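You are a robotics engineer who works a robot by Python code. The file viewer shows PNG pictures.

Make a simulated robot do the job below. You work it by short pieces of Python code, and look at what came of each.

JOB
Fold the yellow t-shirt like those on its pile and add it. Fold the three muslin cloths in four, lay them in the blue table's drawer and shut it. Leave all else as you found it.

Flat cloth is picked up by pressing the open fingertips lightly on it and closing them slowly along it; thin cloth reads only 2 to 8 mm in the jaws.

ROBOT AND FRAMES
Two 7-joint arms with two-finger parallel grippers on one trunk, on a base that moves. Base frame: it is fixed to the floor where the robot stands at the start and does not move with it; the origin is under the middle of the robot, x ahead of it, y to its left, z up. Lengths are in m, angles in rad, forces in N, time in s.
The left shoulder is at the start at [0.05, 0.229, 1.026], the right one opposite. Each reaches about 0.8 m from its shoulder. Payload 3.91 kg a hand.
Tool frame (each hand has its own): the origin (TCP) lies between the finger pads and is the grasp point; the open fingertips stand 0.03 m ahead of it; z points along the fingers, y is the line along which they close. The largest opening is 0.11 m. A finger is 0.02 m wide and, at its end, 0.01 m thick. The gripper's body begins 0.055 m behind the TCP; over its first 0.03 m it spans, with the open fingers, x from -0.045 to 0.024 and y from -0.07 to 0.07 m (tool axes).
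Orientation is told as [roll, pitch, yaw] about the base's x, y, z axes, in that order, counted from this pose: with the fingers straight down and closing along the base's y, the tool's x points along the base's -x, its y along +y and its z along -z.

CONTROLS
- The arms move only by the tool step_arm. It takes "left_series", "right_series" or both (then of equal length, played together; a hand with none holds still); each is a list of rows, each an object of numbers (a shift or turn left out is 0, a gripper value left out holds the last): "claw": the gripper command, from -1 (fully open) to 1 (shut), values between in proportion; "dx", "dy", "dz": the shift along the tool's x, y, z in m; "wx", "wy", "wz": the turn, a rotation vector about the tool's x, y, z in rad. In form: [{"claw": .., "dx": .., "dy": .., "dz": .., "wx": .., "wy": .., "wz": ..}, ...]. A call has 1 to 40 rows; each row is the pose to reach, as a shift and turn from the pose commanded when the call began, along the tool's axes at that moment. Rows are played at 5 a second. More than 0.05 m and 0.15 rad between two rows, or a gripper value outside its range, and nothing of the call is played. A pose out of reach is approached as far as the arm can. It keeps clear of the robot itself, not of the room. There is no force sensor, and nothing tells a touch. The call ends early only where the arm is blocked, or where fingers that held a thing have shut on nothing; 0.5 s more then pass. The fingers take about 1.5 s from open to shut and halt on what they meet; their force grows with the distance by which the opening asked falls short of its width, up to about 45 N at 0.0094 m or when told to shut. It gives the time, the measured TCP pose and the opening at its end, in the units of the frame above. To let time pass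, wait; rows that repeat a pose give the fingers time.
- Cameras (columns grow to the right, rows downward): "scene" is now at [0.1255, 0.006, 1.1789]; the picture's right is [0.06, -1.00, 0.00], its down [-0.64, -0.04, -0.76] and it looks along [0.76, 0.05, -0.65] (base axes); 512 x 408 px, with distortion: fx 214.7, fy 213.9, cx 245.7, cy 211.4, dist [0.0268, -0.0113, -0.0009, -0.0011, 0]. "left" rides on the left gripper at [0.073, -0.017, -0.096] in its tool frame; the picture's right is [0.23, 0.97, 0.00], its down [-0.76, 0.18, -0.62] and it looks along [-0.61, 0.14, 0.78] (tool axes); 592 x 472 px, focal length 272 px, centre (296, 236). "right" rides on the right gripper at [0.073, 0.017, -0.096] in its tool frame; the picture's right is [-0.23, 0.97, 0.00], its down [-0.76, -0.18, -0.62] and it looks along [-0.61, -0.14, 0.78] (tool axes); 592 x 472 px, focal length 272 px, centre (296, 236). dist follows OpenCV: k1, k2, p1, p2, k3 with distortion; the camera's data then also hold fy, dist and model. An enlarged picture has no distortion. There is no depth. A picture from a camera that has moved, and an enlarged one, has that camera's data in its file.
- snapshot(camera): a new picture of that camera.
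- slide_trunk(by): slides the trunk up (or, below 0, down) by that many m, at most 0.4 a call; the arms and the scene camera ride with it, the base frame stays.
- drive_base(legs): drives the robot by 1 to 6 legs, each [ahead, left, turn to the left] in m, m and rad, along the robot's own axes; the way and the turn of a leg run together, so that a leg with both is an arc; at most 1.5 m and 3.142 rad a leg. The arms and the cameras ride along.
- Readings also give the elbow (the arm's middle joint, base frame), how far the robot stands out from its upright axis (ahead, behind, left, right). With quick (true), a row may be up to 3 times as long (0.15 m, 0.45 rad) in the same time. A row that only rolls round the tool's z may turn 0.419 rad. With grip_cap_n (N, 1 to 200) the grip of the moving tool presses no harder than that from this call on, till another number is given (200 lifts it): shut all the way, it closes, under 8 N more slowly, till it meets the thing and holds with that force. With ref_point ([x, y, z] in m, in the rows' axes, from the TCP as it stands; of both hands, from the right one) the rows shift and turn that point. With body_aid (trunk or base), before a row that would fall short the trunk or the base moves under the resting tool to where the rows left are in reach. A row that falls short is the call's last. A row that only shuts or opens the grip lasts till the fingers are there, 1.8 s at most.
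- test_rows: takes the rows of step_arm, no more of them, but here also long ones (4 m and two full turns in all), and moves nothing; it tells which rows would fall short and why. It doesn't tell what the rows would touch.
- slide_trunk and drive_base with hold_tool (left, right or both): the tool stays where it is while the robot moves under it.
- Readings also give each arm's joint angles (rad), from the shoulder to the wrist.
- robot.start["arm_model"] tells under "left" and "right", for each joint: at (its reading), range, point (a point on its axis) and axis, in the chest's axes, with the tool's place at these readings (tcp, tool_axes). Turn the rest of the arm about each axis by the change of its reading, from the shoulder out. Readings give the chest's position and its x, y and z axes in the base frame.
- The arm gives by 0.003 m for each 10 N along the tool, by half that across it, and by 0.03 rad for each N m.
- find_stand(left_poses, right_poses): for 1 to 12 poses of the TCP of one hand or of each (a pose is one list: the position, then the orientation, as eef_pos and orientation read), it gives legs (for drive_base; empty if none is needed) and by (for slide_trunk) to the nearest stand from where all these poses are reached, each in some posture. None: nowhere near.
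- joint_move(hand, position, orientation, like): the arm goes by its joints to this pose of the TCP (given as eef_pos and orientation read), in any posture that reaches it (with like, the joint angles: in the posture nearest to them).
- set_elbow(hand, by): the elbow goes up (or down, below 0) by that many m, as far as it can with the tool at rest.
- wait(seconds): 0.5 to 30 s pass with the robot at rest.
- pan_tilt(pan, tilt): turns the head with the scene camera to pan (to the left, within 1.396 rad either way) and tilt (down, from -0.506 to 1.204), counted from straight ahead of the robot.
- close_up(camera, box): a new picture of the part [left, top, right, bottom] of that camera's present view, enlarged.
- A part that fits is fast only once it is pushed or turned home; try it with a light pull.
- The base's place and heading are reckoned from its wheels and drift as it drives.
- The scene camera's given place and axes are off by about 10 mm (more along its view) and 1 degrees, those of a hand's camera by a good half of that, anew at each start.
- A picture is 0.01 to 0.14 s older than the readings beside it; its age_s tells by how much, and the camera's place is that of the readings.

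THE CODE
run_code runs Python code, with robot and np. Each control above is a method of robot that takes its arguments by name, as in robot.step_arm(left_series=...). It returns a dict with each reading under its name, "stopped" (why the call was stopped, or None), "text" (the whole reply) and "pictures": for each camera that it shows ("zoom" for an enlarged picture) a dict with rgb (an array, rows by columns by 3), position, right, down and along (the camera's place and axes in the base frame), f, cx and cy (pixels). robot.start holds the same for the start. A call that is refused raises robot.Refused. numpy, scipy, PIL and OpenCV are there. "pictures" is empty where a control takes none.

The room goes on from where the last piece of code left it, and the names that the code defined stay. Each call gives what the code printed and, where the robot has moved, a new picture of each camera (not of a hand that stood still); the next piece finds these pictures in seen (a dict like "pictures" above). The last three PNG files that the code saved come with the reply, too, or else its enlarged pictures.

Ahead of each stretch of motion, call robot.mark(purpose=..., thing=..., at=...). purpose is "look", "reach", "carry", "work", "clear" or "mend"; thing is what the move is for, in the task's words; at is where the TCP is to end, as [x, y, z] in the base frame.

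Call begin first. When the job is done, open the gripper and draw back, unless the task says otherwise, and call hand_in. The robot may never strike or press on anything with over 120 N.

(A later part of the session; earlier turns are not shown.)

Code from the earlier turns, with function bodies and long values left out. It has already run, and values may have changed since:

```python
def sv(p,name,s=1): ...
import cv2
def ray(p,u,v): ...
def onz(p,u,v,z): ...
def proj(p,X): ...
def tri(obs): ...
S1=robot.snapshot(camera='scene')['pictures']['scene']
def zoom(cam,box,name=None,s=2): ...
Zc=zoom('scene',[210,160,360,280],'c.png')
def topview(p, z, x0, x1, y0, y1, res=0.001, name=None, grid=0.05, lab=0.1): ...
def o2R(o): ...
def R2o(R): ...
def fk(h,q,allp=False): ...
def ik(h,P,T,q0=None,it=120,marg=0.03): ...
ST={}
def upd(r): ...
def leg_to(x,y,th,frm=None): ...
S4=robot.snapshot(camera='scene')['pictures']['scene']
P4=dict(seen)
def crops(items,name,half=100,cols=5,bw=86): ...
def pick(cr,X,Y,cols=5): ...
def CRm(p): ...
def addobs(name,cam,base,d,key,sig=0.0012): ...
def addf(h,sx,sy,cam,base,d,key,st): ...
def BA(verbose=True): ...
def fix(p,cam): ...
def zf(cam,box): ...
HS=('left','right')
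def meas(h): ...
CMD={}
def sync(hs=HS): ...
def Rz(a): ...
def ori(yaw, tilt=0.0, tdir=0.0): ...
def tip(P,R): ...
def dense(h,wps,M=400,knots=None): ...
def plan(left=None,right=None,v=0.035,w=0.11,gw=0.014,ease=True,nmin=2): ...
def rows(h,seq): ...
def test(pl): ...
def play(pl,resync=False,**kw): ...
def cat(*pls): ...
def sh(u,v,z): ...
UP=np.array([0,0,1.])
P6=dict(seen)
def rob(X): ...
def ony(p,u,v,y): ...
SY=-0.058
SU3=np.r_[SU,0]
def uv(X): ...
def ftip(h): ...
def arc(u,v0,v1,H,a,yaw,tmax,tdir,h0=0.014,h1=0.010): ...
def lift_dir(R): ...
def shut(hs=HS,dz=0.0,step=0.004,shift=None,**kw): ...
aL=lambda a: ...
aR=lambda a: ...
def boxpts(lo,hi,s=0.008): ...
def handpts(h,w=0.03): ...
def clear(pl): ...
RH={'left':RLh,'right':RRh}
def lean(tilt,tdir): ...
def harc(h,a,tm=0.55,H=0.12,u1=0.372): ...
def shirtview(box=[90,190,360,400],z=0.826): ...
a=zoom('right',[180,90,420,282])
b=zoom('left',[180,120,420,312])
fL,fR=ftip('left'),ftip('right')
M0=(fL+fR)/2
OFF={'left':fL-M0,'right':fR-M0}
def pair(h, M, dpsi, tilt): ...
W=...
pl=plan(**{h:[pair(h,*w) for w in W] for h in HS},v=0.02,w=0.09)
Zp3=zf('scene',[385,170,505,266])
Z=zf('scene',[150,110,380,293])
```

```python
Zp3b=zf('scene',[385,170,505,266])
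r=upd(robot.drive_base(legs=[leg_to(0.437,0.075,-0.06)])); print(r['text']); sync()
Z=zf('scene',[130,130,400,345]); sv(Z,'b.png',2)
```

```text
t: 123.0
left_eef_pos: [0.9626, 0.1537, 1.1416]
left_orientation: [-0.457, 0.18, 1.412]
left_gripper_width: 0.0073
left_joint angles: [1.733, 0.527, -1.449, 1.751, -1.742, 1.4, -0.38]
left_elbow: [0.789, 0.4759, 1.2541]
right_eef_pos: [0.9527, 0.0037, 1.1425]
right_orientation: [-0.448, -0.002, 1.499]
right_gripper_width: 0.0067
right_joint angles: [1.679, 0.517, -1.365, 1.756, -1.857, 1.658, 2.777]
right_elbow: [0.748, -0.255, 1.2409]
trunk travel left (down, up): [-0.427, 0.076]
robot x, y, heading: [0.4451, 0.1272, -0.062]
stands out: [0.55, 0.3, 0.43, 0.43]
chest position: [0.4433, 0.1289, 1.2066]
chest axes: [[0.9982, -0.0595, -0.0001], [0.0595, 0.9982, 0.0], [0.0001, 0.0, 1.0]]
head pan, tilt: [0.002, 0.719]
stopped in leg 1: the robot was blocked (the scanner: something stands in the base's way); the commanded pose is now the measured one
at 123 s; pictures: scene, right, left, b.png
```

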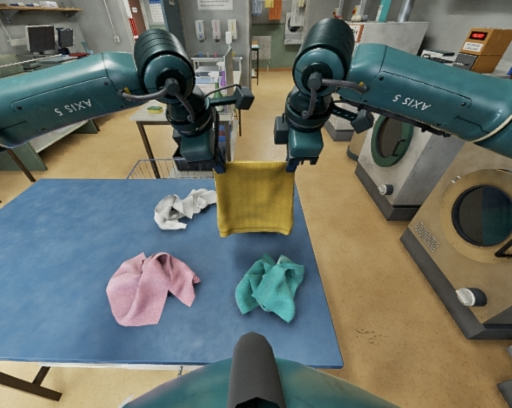

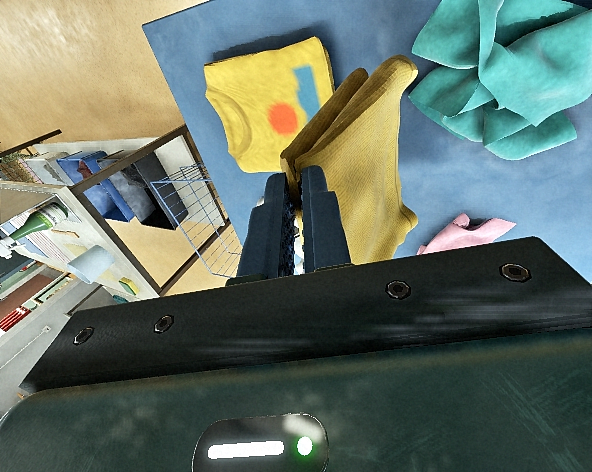

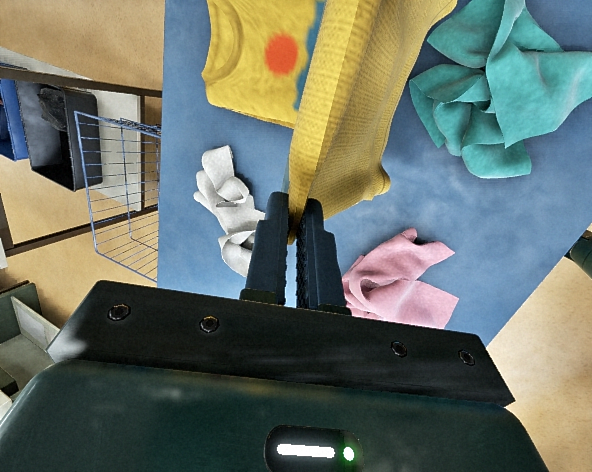

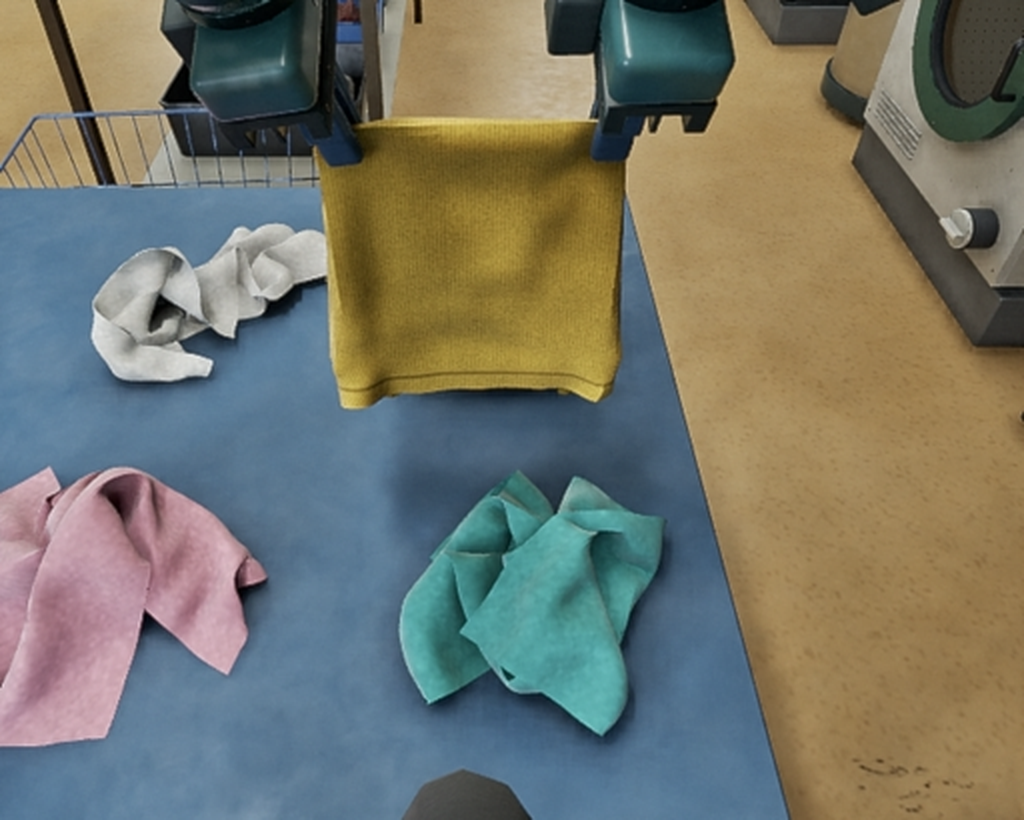

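```python
R_=fix(seen['right'],'right'); L=fix(seen['left'],'left')
def redc(p):
    im=np.asarray(p['rgb']).astype(float); m=(im[...,0]>1.5*im[...,1])&(im[...,0]>2*im[...,2])&(im[...,0]>150)
    n,lab,st,ce=cv2.connectedComponentsWithStats(m.astype(np.uint8)); i=1+np.argmax(st[1:,4]); return ce[i]
zr=zf('right',[190,20,350,180]); zl=zf('left',[180,0,340,140])
X,e=tri([(zr,*redc(zr)),(zl,*redc(zl))]); print(X,e)
X2,e=tri([(zr,*redc(zr)),(zl,*redc(zl)),(Zp3b,*redc(Zp3b))]); print(X2,e)
a,_=topview(zr,X[2],0.96,1.32,-0.12,0.2,0.0005,grid=0.02,lab=0.04); b,_=topview(zl,X[2],0.96,1.32,-0.12,0.2,0.0005,grid=0.02,lab=0.04)
sv(np.hstack([a,b]),'a.png')
print('hem bottom',tri([(R_,416,222),(L,388,190),(Z,350/2,407/2)]), tri([(R_,413,62),(Z,600/2,400/2)]), ftip('left'),ftip('right'))
P7=dict(seen)
```

```text
[1.129  0.0338 0.8522] [0.0023096741962289344, 0.00230967419622888]
[1.1318 0.0342 0.8486] [0.0018227653427390056, 0.0030997150913462984, 0.0014252103490552553]
hem bottom (array([0.9355, 0.1604, 0.9393]), [0.002772832775048246, 0.0029028090143029843, 0.0009335044927977192]) (array([ 0.935 , -0.0097,  0.9305]), [0.0006053350407584394, 0.0006053350407583216]) [0.9749 0.1468 1.1151] [0.9657 0.0028 1.1155]
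at 123 s; pictures: a.png
```

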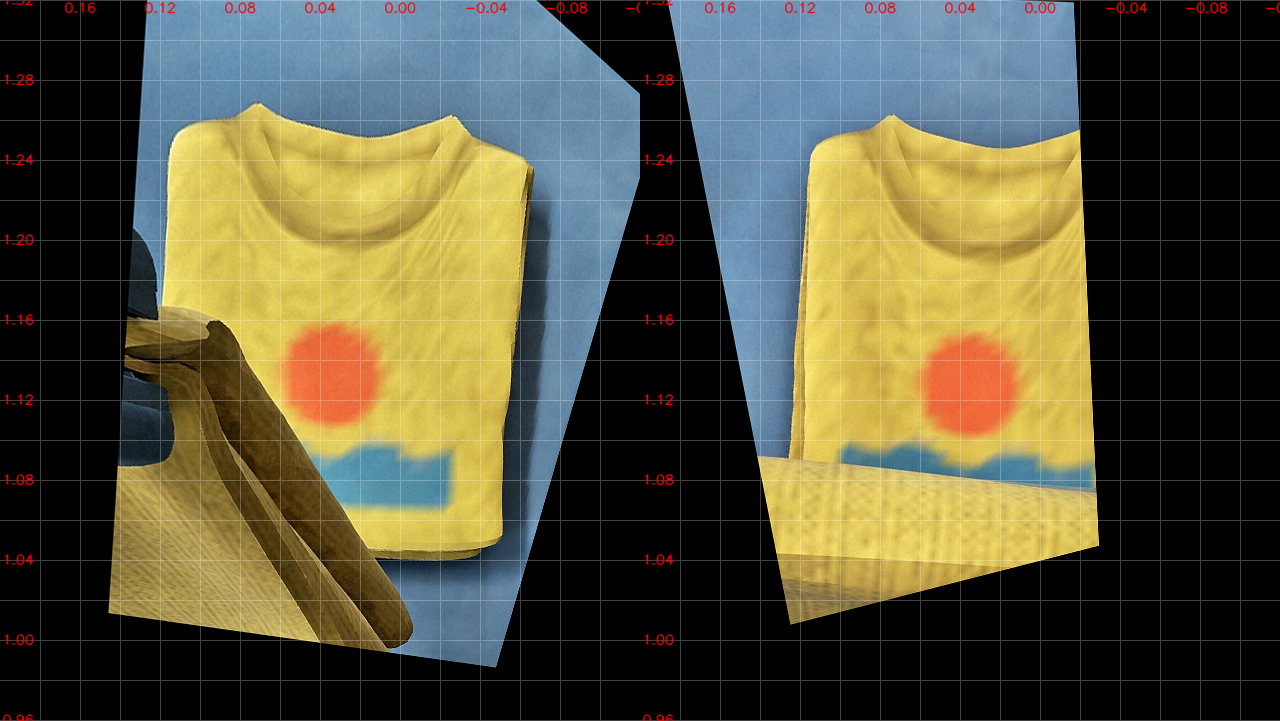

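```python
PY=-0.055; DP=PY-SY-np.pi/2
def pileM(x,z): return np.array([x,0.036+(x-1.043)*np.tan(PY),z])
for x,z,t in [(1.27,1.06,1.2),(1.26,1.04,1.2),(1.25,1.04,1.15),(1.27,1.04,1.35),(1.24,1.04,1.1)]:
    pl=plan(**{h:[pair(h,pileM(1.12,1.11),DP,0.8),pair(h,pileM(x,z),DP,t)] for h in HS},v=0.03,w=0.09)
    print(x,z,t); r=test(pl)
```

```text
1.27 1.06 1.2
12 rows: every row is in reach
1.26 1.04 1.2
12 rows: every row is in reach
1.25 1.04 1.15
12 rows: every row is in reach
1.27 1.04 1.35
13 rows: right hand would fall short: row 12, 13 (row 12: joint 5, 7 at its end (1 is at the shoulder); short by 0.012 m and 0.052 rad; another posture of the arm reaches the last pose; with body_aid the robot looks for a place from which the rows are in reach)
1.24 1.04 1.1
12 rows: every row is in reach
at 123 s; pictures: scene
```

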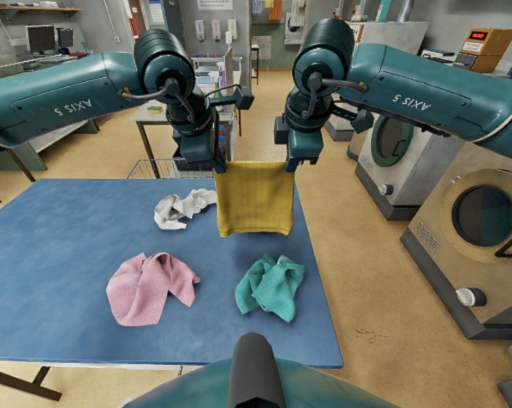

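```python
pl=plan(**{h:[pair(h,pileM(1.12,1.105),DP,0.8),pair(h,pileM(1.278,1.062),DP,1.2)] for h in HS},v=0.025,w=0.08)
r=test(pl); c=clear(pl)
full=plan(**{h:[pair(h,pileM(1.12,1.105),DP,0.8),pair(h,pileM(1.278,1.062),DP,1.2),pair(h,pileM(1.275,1.02),DP,1.2),pair(h,pileM(1.17,0.95),DP,0.95),pair(h,pileM(1.071,0.872),DP,0.62)] for h in HS},v=0.025,w=0.08)
r2=test(full); clear(full)
if 'every row is in reach' in r['text']:
    r=play(pl)
    Z=zf('scene',[200,130,330,234]); sv(Z,'b.png',2)
```

```text
14 rows: left hand would fall short: row 14 (row 14: the arm is stretched; short by 0.005 m and 0.017 rad; the last pose is in reach with the trunk moved by -0.05 m; with body_aid the robot looks for a place from which the rows are in reach)
hand-hand min 0.025 (end 0.025), lowest body z 1.026
26 rows: left hand would fall short: row 13, 14, 15, 16 (row 13: the arm is stretched; short by 0.003 m and 0.017 rad; another posture of the arm reaches the last pose; with body_aid the robot looks for a place from which the rows are in reach)
hand-hand min 0.025 (end 0.025), lowest body z 0.893
at 123 s; pictures: scene
```

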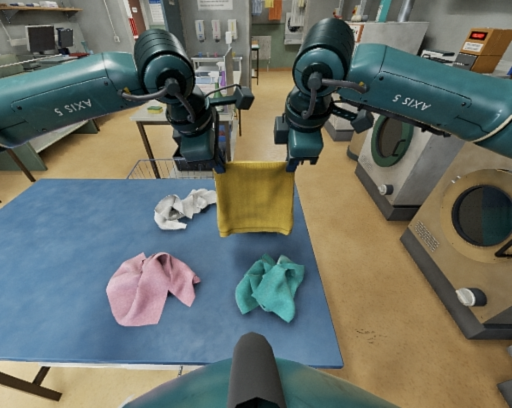

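```python
pl=plan(**{h:[pair(h,pileM(1.12,1.105),DP,0.8),pair(h,pileM(1.268,1.062),DP,1.2)] for h in HS},v=0.025,w=0.08)
r=test(pl)
if 'every row is in reach' in r['text']:
    r=play(pl)
    Z=zf('scene',[200,130,330,234]); sv(Z,'b.png',2)
```

```text
14 rows: every row is in reach
left pos [1.244  0.103  1.0724] err [-0.0005 -0.0005 -0.0003] rot [ 0.0022  0.0002 -0.0021] w 0.0073 q [1.463, -0.08, -1.592, 0.415, -2.393, 0.38, -0.637] elb [0.8089, 0.291, 1.172]
right pos [ 1.2368 -0.0464  1.0728] err [ 0.0002  0.0009 -0.0001] rot [-0.0021 -0.0009  0.0042] w 0.0065 q [1.428, 0.168, -1.475, 0.691, -2.693, 0.586, 2.658] elb [0.7832, -0.1531, 1.1629]
t 126.3 chest [0.4432, 0.1289, 1.2054]
at 127 s; pictures: scene, right, left, b.png
```

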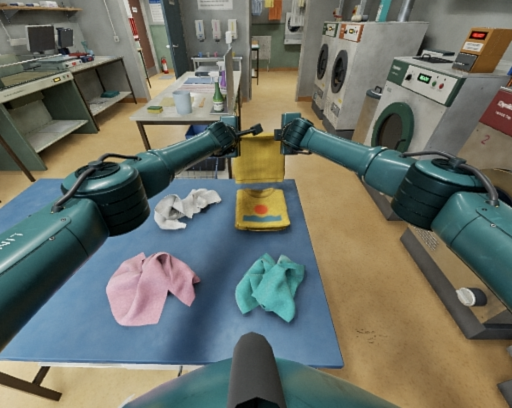

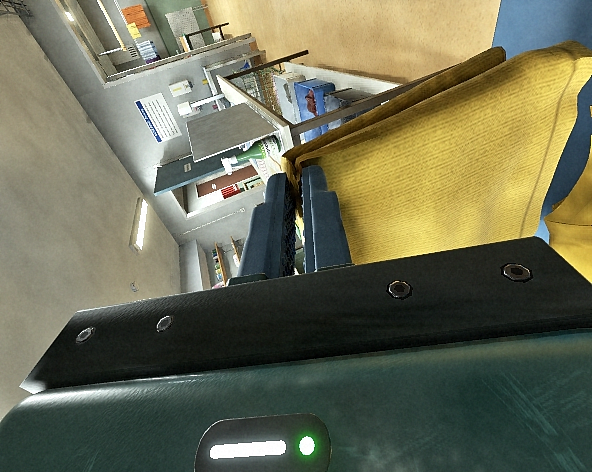

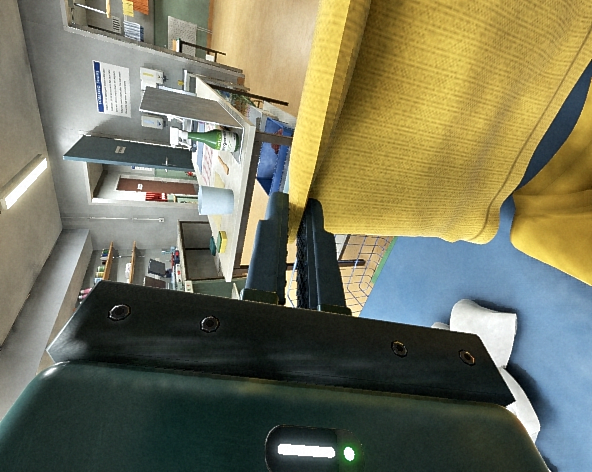

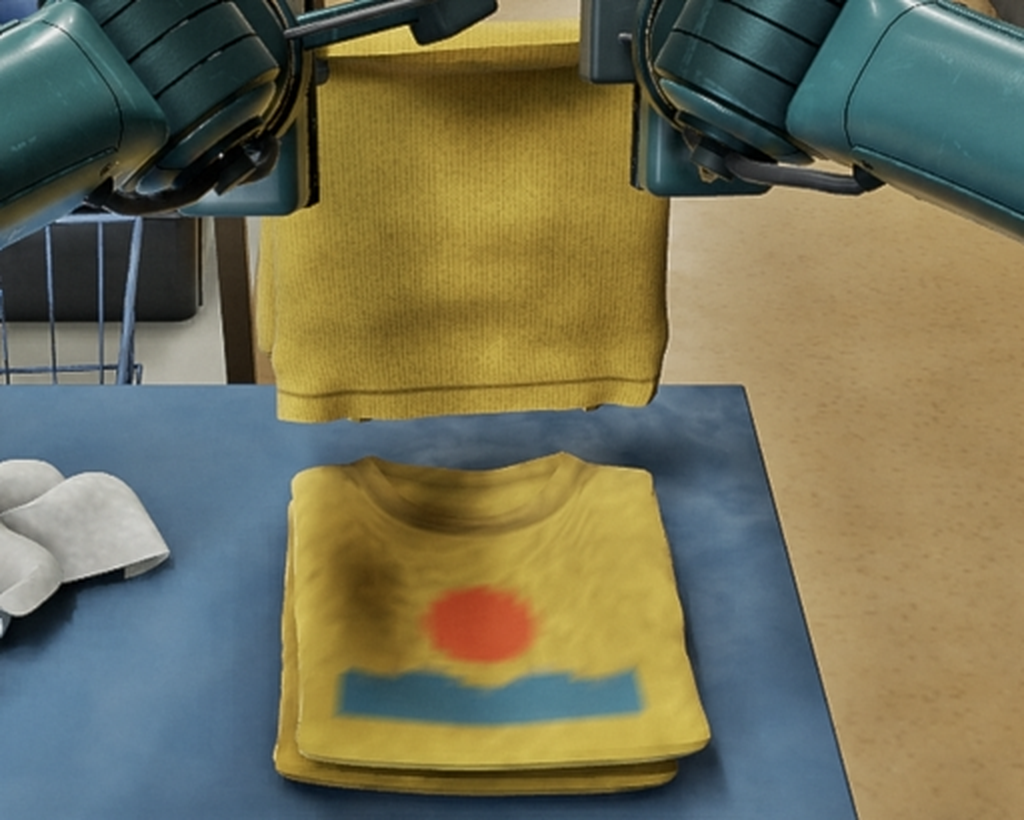

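```python
R_=fix(seen['right'],'right'); L=fix(seen['left'],'left')
print(tri([(L,495,240),(Z,280/2,420/2)]), tri([(R_,592,55),(Z,650/2,403/2)]))
print(tri([(Z,372/2,456/2),(P7z:=zl,*proj(zl,[1.263,0.074,0.8522])[0])]))
print([onz(Z,*q,0.852) for q in [(150,378),(355,372),(186,228),(281,227)]])
```

```text
(array([1.2523, 0.1128, 0.881 ]), [0.006039111732247985, 0.006039111732247953]) (array([ 1.2511, -0.0624,  0.8836]), [0.001181736869371663, 0.001181736869371775])
(array([1.2638, 0.0734, 0.8512]), [0.0005099373650522315, 0.0005099373650522492])
[array([1.0545, 0.1192, 0.852 ]), array([ 1.0464, -0.0499,  0.852 ]), array([1.2626, 0.073 , 0.852 ]), array([ 1.2552, -0.0225,  0.852 ])]
at 127 s; pictures: none, as the robot has not moved
```

```python
s=fix(seen['scene'],'scene')
print([onz(s,*q,0.818) for q in [(20,360),(150,363),(343,366)]])
zz=fix(P6['scene'],'scene'); s4=fix(S4,'scene'); s1=fix(S1,'scene'); zc=fix(Zc,'scene')
print('handle L',tri([(zc,253/2,688/2),(s4,1036/2.5,806/2.5)]),'handle R',tri([(zc,425/2,756/2),(s4,1128/2.5,805/2.5)]))
print('front bottom L',tri([(zc,79/2,627/2),(s4,888/2.5,796/2.5)]))
def reach_ok(h,P,R,base,zc_,q0=None):
    x,y,t=base; Pl=Rz(-t)@(np.array(P)-[x,y,zc_]); Rl=Rz(-t)@R
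    q,e=ik(h,Pl,Rl,ST[h+'_joint angles'] if q0 is None else q0); return e,q
for base in [(0.445,0.128,-0.06),(0.475,0.18,-0.14),(0.48,0.19,-0.18)]:
    print(base,[[ (round(reach_ok(h,*pair(h,pileM(x,1.025),DP,1.2),base,1.205)[0],4)) for h in HS] for x in (1.27,1.285,1.3)])
```

```text
[array([0.7337, 0.5942, 0.818 ]), array([0.7066, 0.3192, 0.818 ]), array([ 0.6703, -0.0758,  0.818 ])]
handle L (array([0.6903, 0.2785, 0.7211]), [2.8691251083769722e-05, 2.86912510838502e-05]) handle R (array([0.6818, 0.1641, 0.7169]), [0.00018487799354687526, 0.00018487799354701968])
front bottom L (array([0.7341, 0.4277, 0.6761]), [0.0004310770743940279, 0.0004310770743938413])
(0.445, 0.128, -0.06) [[np.float64(0.0003), np.float64(0.0001)], [np.float64(0.0132), np.float64(0.0003)], [np.float64(0.0273), np.float64(0.0106)]]
(0.475, 0.18, -0.14) [[np.float64(0.0001), np.float64(0.0001)], [np.float64(0.0002), np.float64(0.0)], [np.float64(0.0006), np.float64(0.0003)]]
(0.48, 0.19, -0.18) [[np.float64(0.0002), np.float64(0.0002)], [np.float64(0.0001), np.float64(0.0002)], [np.float64(0.0003), np.float64(0.0005)]]
at 127 s; pictures: none, as the robot has not moved
```

```python
r=upd(robot.drive_base(legs=[leg_to(0.478,0.187,-0.16)],hold_tool='both')); print(r['stopped'],r['robot x, y, heading'])
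print({h:meas(h)[0]-CMD[h][0] for h in HS}); sync()
Z=zf('scene',[170,130,300,234]); sv(Z,'b.png',2)
W=[(1.292,1.052,1.2),(1.292,1.024,1.2),(1.26,1.02,1.17),(1.215,1.012,1.08),(1.16,0.975,0.93)]
pl=plan(**{h:[pair(h,pileM(x,z),DP,t) for x,z,t in W] for h in HS},v=0.014,w=0.08)
r=test(pl)
print('sun',onz(Z,*redc(Z),0.852))
```

```text
None [0.478, 0.1914, -0.159]
{'left': array([-0.0003, -0.0003, -0.0002]), 'right': array([0.0002, 0.0004, 0.0004])}
16 rows: every row is in reach
sun [1.1299 0.0361 0.852 ]
at 131 s; pictures: scene, b.png
```

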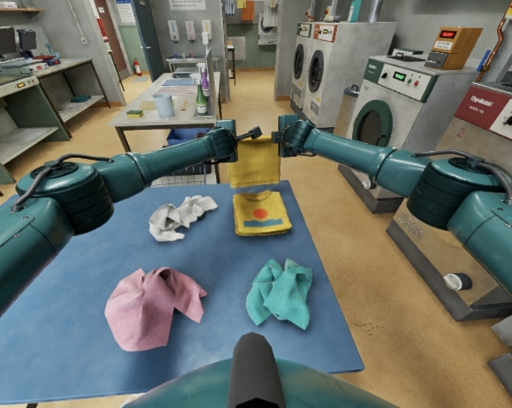

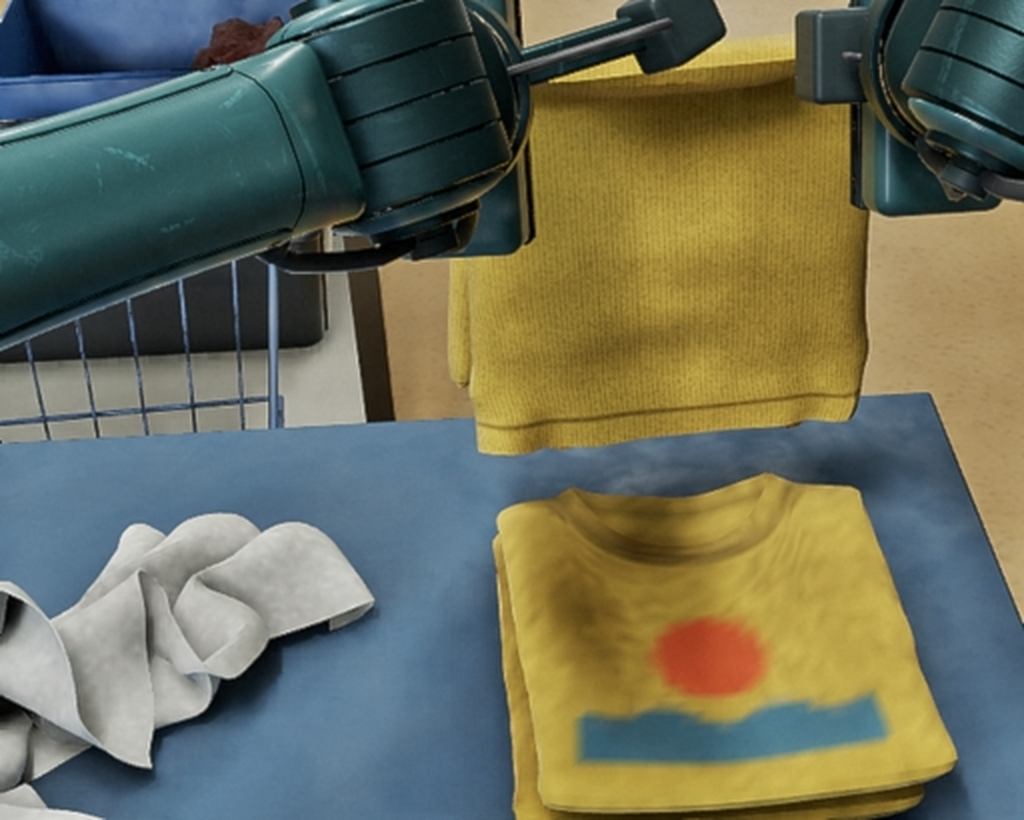

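```python
r=play(pl)
Z=zf('scene',[190,150,330,262]); sv(Z,'b.png',2)
```

```text
left pos [1.1398 0.1091 0.9923] err [-0.0005 -0.0001 -0.0003] rot [-0.0018  0.001  -0.0018] w 0.0073 q [1.421, 0.272, -1.676, 1.3, -2.587, 0.927, -0.127] elb [0.868, 0.4239, 1.1579]
right pos [ 1.1322 -0.041   0.9924] err [-0.0003  0.0005 -0.0005] rot [-0.0043 -0.0058  0.0012] w 0.0065 q [1.358, 0.485, -1.56, 1.356, -2.564, 0.871, 2.707] elb [0.7431, -0.2141, 1.1462]
t 134.7 chest [0.4766, 0.1894, 1.2059]
at 135 s; pictures: scene, right, left, b.png
```

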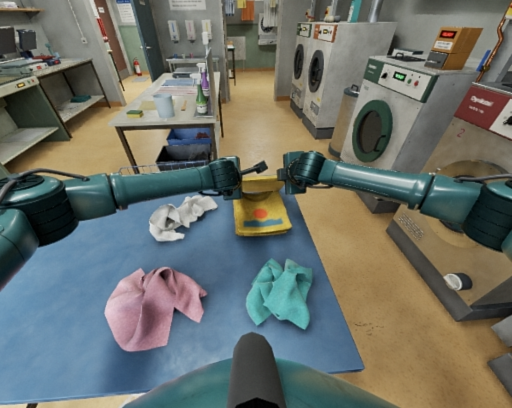

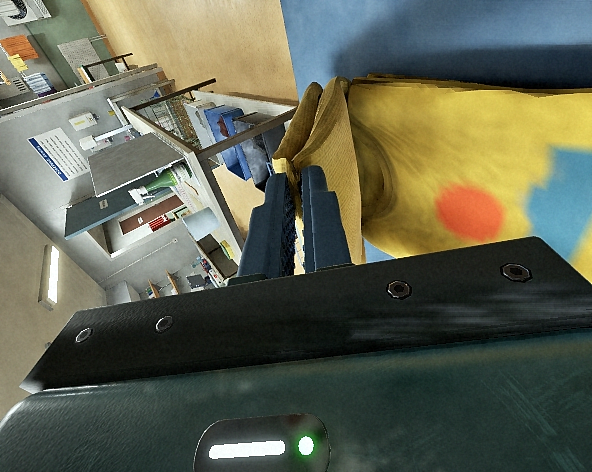

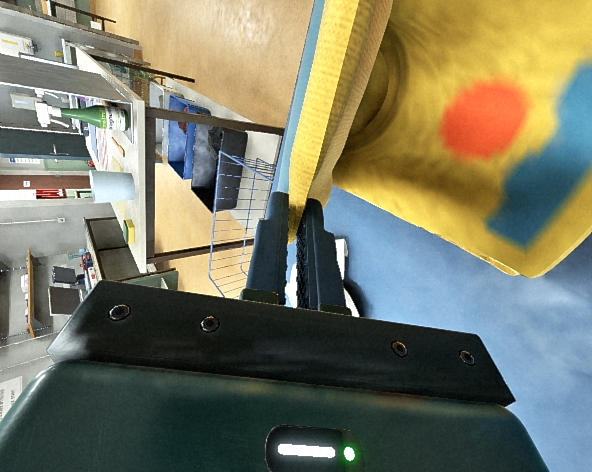

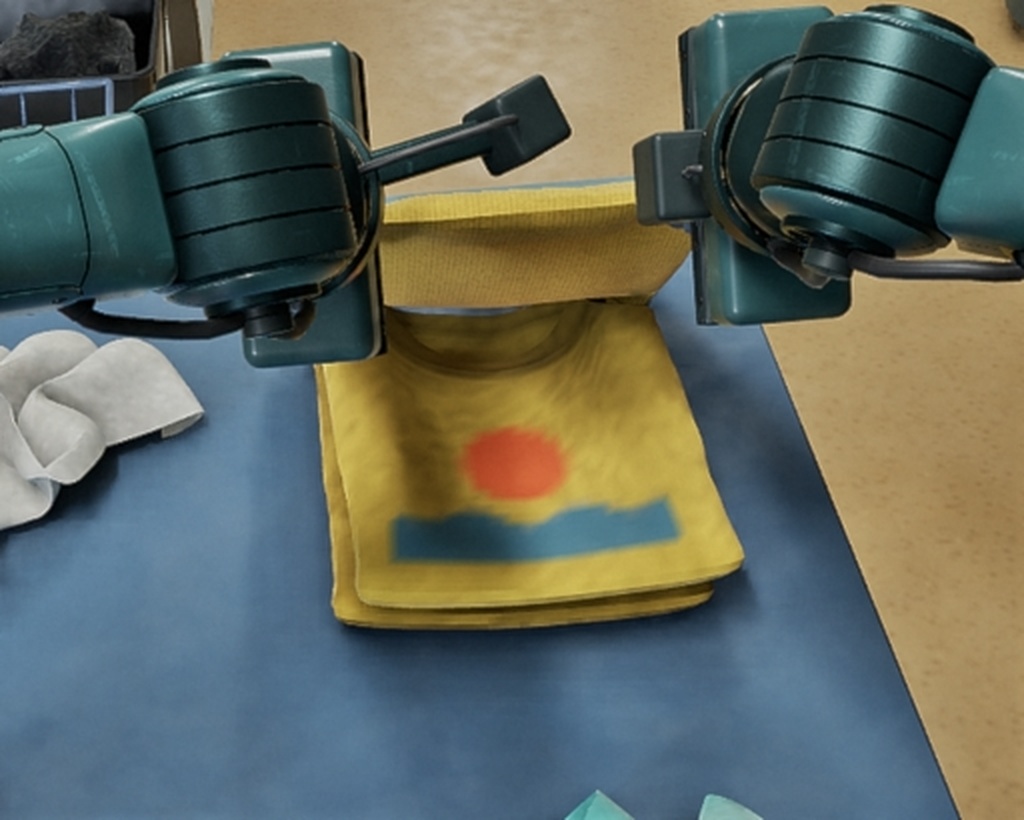

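```python
W=[(1.115,0.922,0.78),(1.072,0.873,0.64)]
pl=plan(**{h:[pair(h,pileM(x,z),DP,t) for x,z,t in W] for h in HS},v=0.014,w=0.08)
r=test(pl); clear(pl)
if 'every row is in reach' in r['text']:
    r=play(pl)
    Z=zf('scene',[190,150,330,262]); sv(Z,'b.png',2)
```

```text
11 rows: every row is in reach
hand-hand min 0.025 (end 0.025), lowest body z 0.892
left pos [1.0587 0.1136 0.8976] err [ 0.0004 -0.0001  0.001 ] rot [ 0.0028 -0.0018  0.0009] w 0.0075 q [1.312, 0.3, -1.717, 1.422, -2.433, 0.995, -0.094] elb [0.861, 0.4332, 1.1261]
right pos [ 1.0504 -0.0367  0.8974] err [-0.0002  0.0003  0.0003] rot [-0.003   0.0002 -0.0008] w 0.0065 q [1.272, 0.553, -1.634, 1.496, -2.402, 0.983, 2.691] elb [0.7249, -0.23, 1.1239]
t 138.4 chest [0.4764, 0.1895, 1.2059]
at 139 s; pictures: scene, right, left, b.png
```

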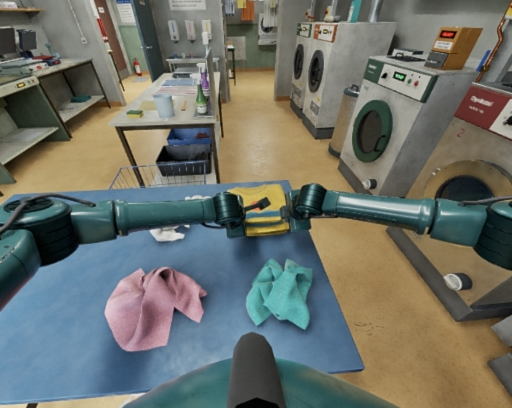

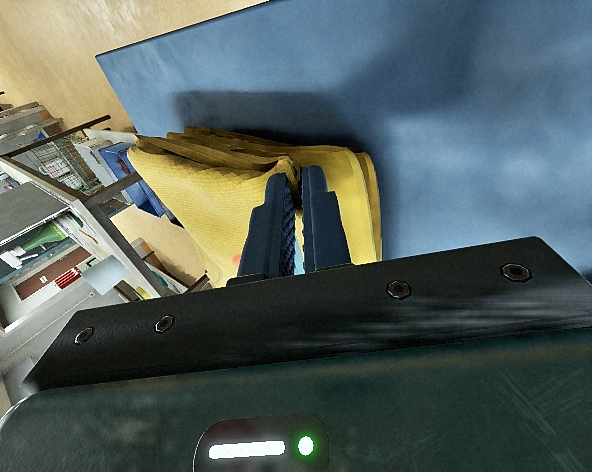

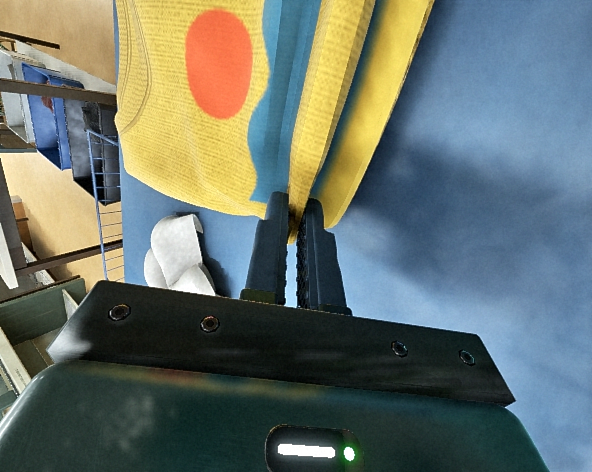

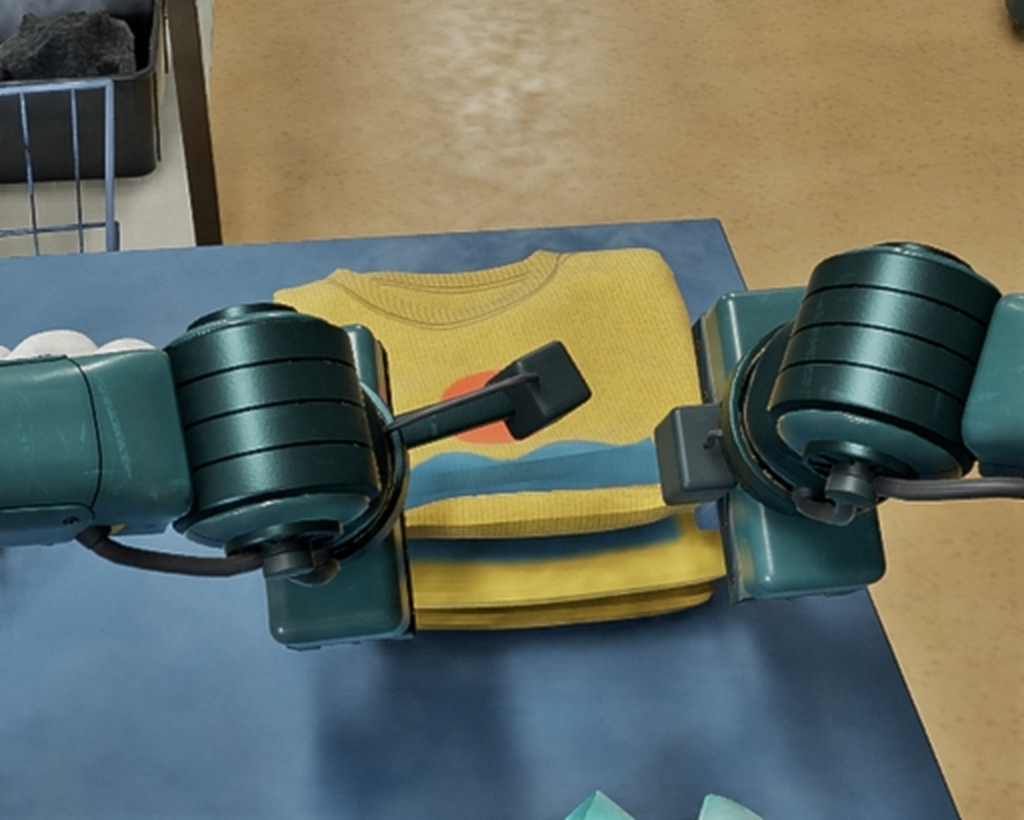

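```python
R_=fix(seen['right'],'right'); L=fix(seen['left'],'left')
print('collar L',tri([(Z,340/2,269/2),(L,115,119)]),'corner L',tri([(Z,275/2,291/2),(L,127,170)]),'corner R',tri([(Z,655/2,250/2),(R_,133,137)]))
sv(zoom('right',[100,90,400,330]),'a.png',2)
```

```text
collar L (array([1.2831, 0.0958, 0.8664]), [0.00042194430641858907, 0.00042194430641845143]) corner L (array([1.256 , 0.1337, 0.8747]), [0.0012537310219860006, 0.0012537310219856118]) corner R (array([ 1.2631, -0.0707,  0.8666]), [0.0027504156351009336, 0.0027504156351007866])
at 142 s; pictures: a.png
```

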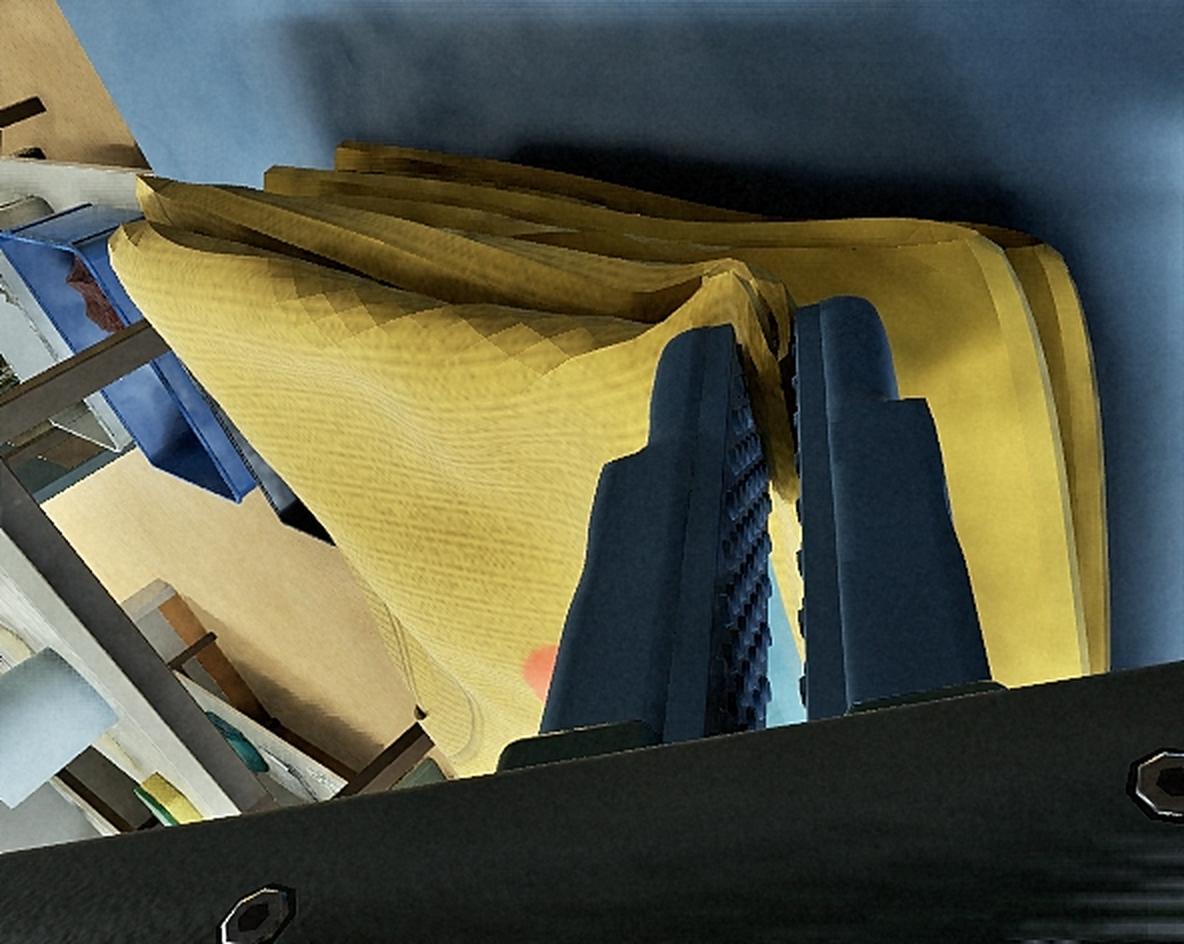

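```python
pl=plan(**{h:[pair(h,pileM(1.058,0.8735),DP,0.68)] for h in HS},v=0.008)
r=play(pl)
wp={}
back=-np.array([np.cos(PY),np.sin(PY),0])
for h in HS:
    P,R=CMD[h]; d=lift_dir(R)
    P1_=P+d*0.011
    wp[h]=[(P1_,R,0.032),(P1_+0.022*back+0.006*UP,R,0.034),(P1_+0.05*back+0.035*UP,R,0.034)]
pl=plan(**wp,v=0.012,gw=0.007); r=test(pl)
robot.mark(purpose='clear',thing='yellow t-shirt on the pile',at=list(map(float,wp['left'][-1][0])))
r=play(pl)
Z=zf('scene',[190,150,330,262]); sv(Z,'b.png',2)
```

```text
left pos [1.0437 0.1143 0.8969] err [ 0.0003 -0.0003  0.0005] rot [-0.0017  0.0012 -0.0002] w 0.0073 q [1.299, 0.321, -1.728, 1.503, -2.524, 1.028, -0.017] elb [0.8589, 0.44, 1.1218]
right pos [ 1.0361 -0.036   0.8979] err [0.0004 0.0002 0.0011] rot [0.0001 0.001  0.0002] w 0.0065 q [1.25, 0.593, -1.632, 1.585, -2.489, 0.993, 2.761] elb [0.7162, -0.24, 1.1201]
t 146.7 chest [0.4764, 0.1895, 1.2059]
12 rows: every row is in reach
left pos [1.0023 0.1173 0.9381] err [ 0.0003  0.0005 -0.0002] rot [ 0.0009 -0.0013  0.0002] w 0.0323 q [1.361, 0.372, -1.712, 1.73, -2.506, 1.185, 0.059] elb [0.862, 0.4551, 1.141]
right pos [ 0.994  -0.0341  0.9391] err [-0.0003 -0.0002  0.0004] rot [ 0.0001  0.001  -0.0008] w 0.0328 q [1.299, 0.702, -1.611, 1.831, -2.477, 1.127, 2.819] elb [0.6972, -0.265, 1.1382]
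t 149.7 chest [0.4765, 0.1894, 1.2059]
at 150 s; pictures: scene, right, left, b.png
```

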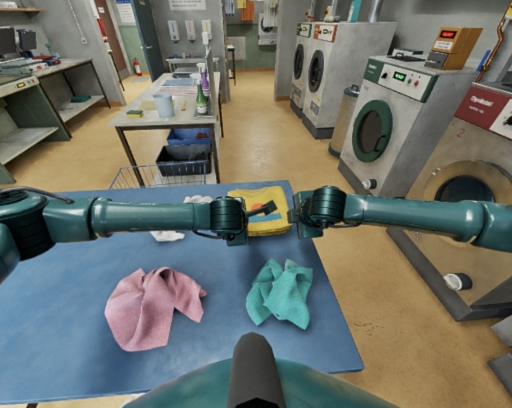

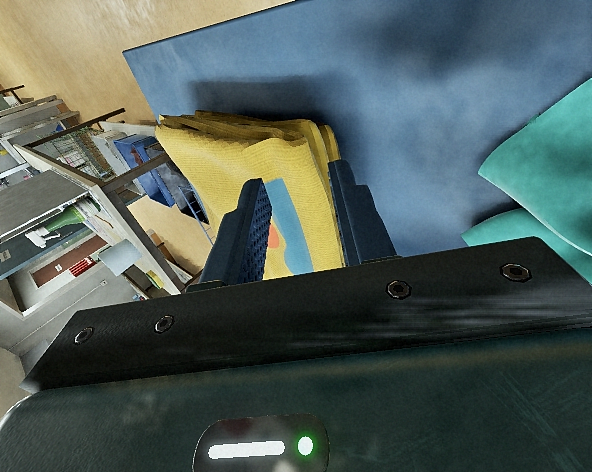

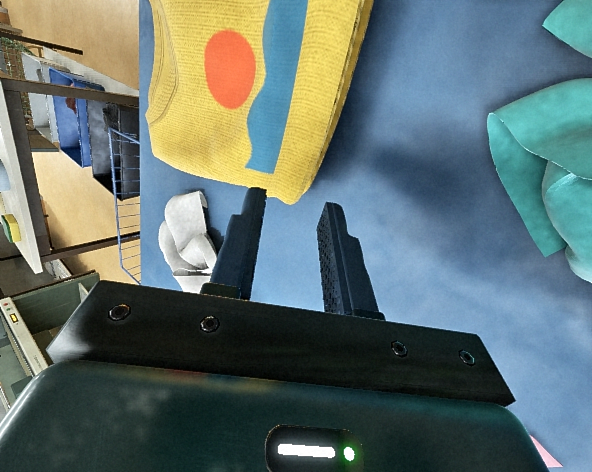

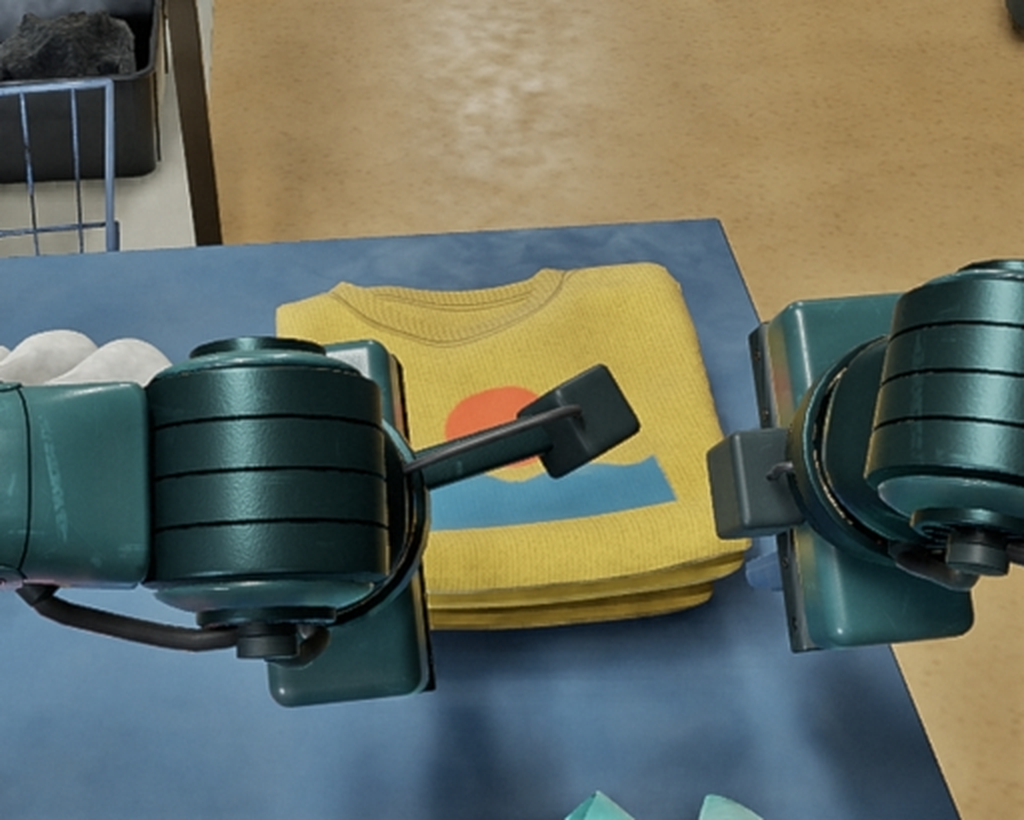

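```python
P8=dict(seen); ST8=dict(ST)
Zt=zf('scene',[228,252,330,333]); sv(Zt,'a.png',2)
Zk=zf('scene',[95,258,217,355]); sv(Zk,'b.png',2)
a,_=topview(fix(P7['left'],'left'),0.835,0.72,1.06,-0.1,0.2,0.0005); b,_=topview(fix(P7['right'],'right'),0.835,0.72,1.06,-0.1,0.2,0.0005)
sv(np.hstack([a,b]),'c.png')
```

```text
at 150 s; pictures: a.png, b.png, c.png
```

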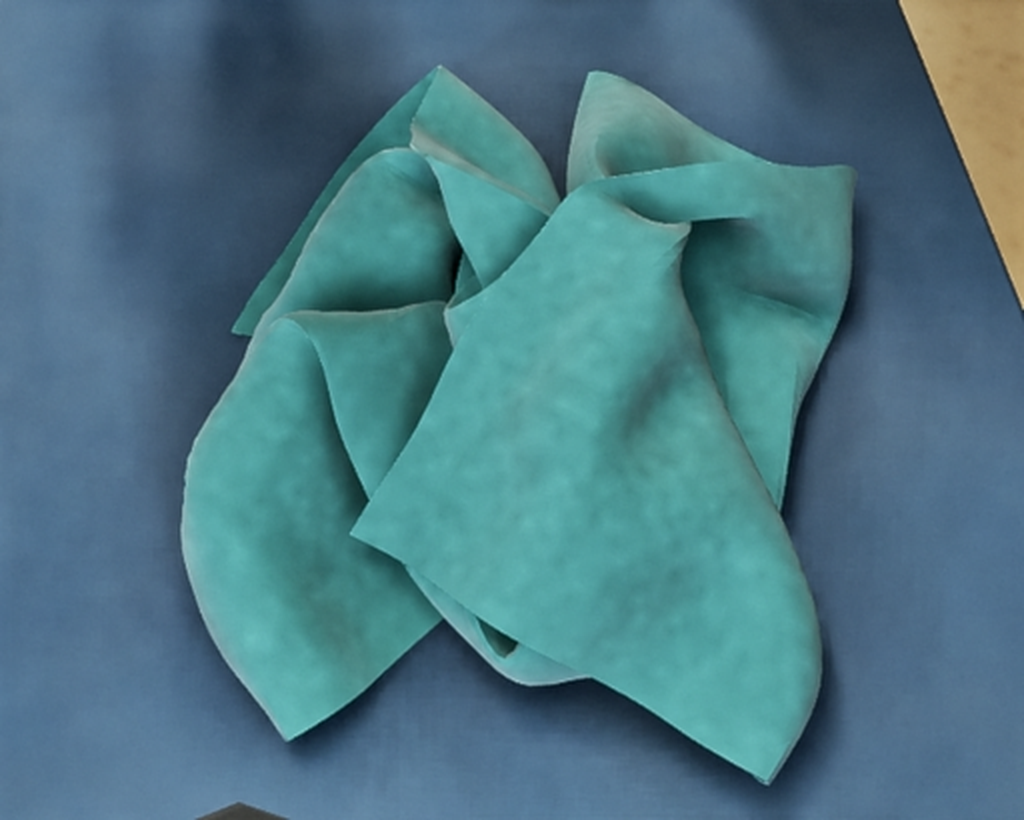

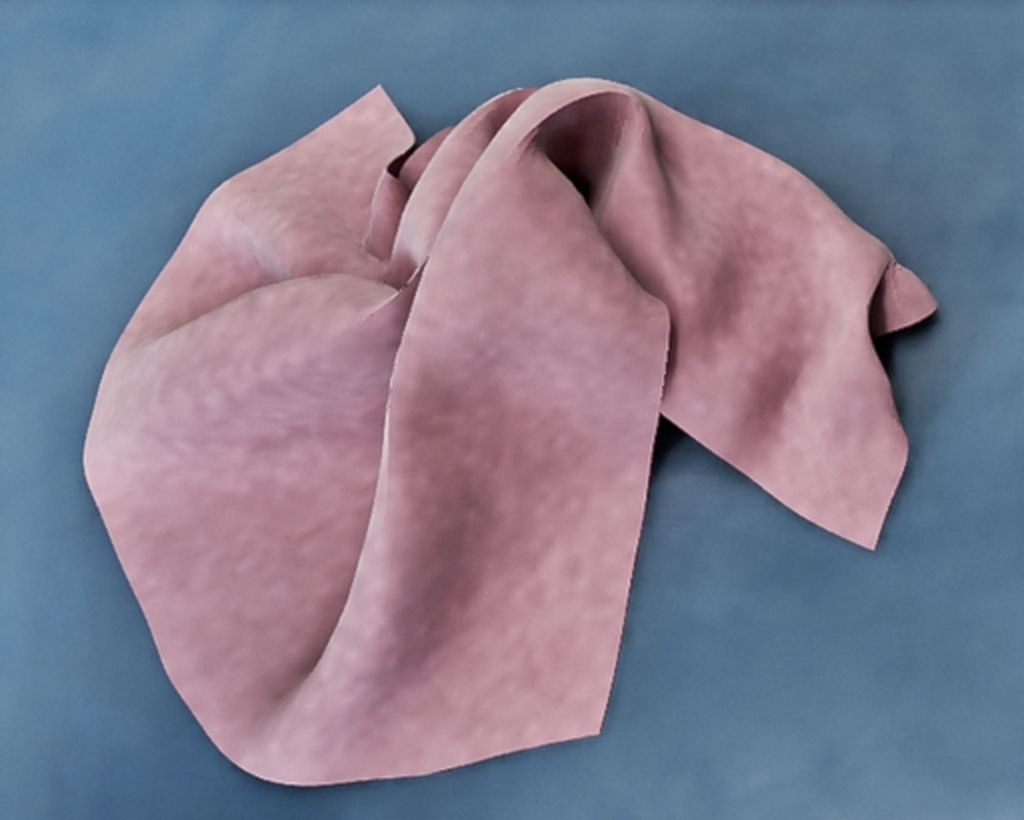

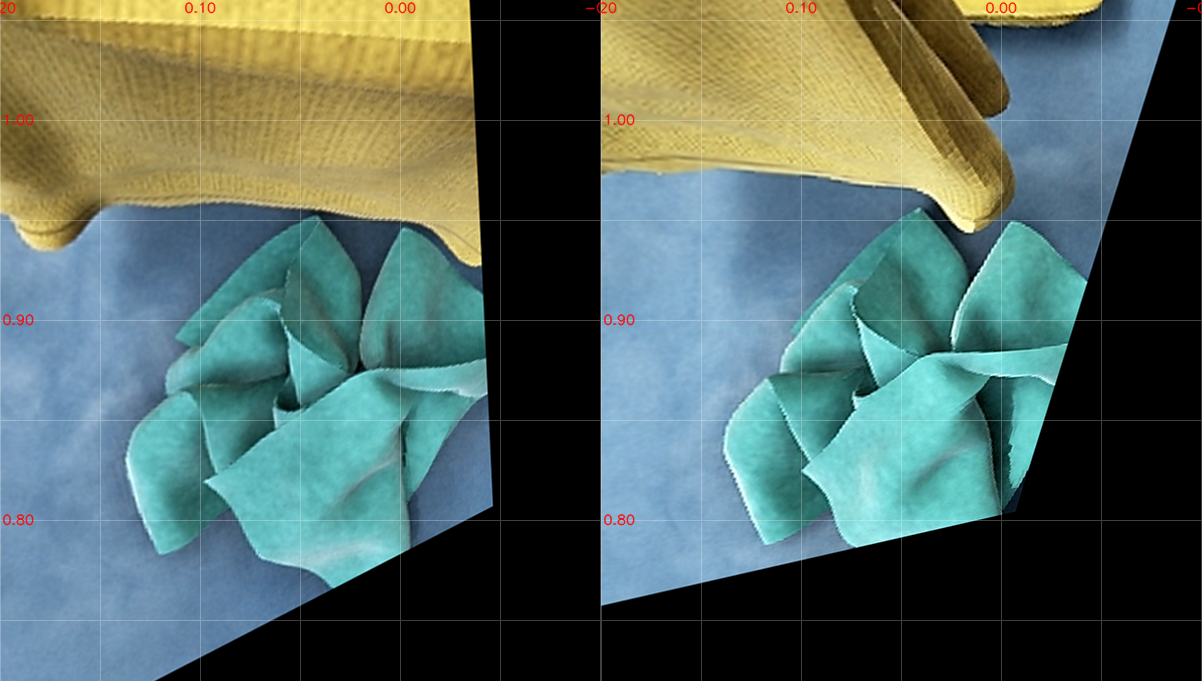

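```python
zc=fix(Zc,'scene')
def T2(*o):
    X,e=tri([(p,u/s,v/s) for p,u,v,s in o]); print(X,np.round(e,4)); return X
print('A'); A_=T2((Zk,600,735,2),(zc,237,465,2))
print('B'); B_=T2((Zk,875,548,2),(zc,359,459,2))
print('C'); C_=T2((Zk,380,85,2),(zc,229,267,2))
print('kink'); K_=T2((Zk,668,310,2),(zc,316,342,2))
print('arch1'); K2=T2((Zk,535,140,2),(zc,297,280,2))
print('arch2'); K3=T2((Zk,640,98,2),(zc,330,262,2))
for q in [(600,735),(875,548),(380,85)]: print(onz(Zk,q[0]/2,q[1]/2,0.822))
print(np.linalg.norm(A_-K_)+np.linalg.norm(K_-K2)+np.linalg.norm(K2-K3)+np.linalg.norm(K3-B_))
pts=np.array([onz(Zk,u/2,v/2,0.825) for u,v in [(600,735),(420,775),(290,783),(230,755),(165,665),(85,465),(110,350),(220,185),(380,85)]])
print(np.linalg.norm(np.diff(pts,axis=0),axis=1).sum())
sv(np.asarray(P4['right']['rgb'])[120:280,40:240],'a.png',4); sv(np.asarray(P7['left']['rgb'])[130:340,170:480],'b.png',3.5)
```

```text
A
[0.7858 0.3252 0.8138] [0.0013 0.0013]
B
[0.8202 0.2532 0.8136] [0.0015 0.0015]
C
[1.0078 0.4223 0.8106] [0.0022 0.0022]
kink
[0.8804 0.3052 0.8537] [0.0015 0.0015]
arch1
[0.9435 0.3457 0.8566] [0.0017 0.0017]
arch2
[0.931  0.3114 0.8861] [0.0035 0.0035]
[0.7831 0.3216 0.822 ]
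[0.8171 0.2505 0.822 ]
[0.9992 0.4147 0.822 ]
0.37122148596595783
0.34496942665201896
at 150 s; pictures: a.png, b.png
```

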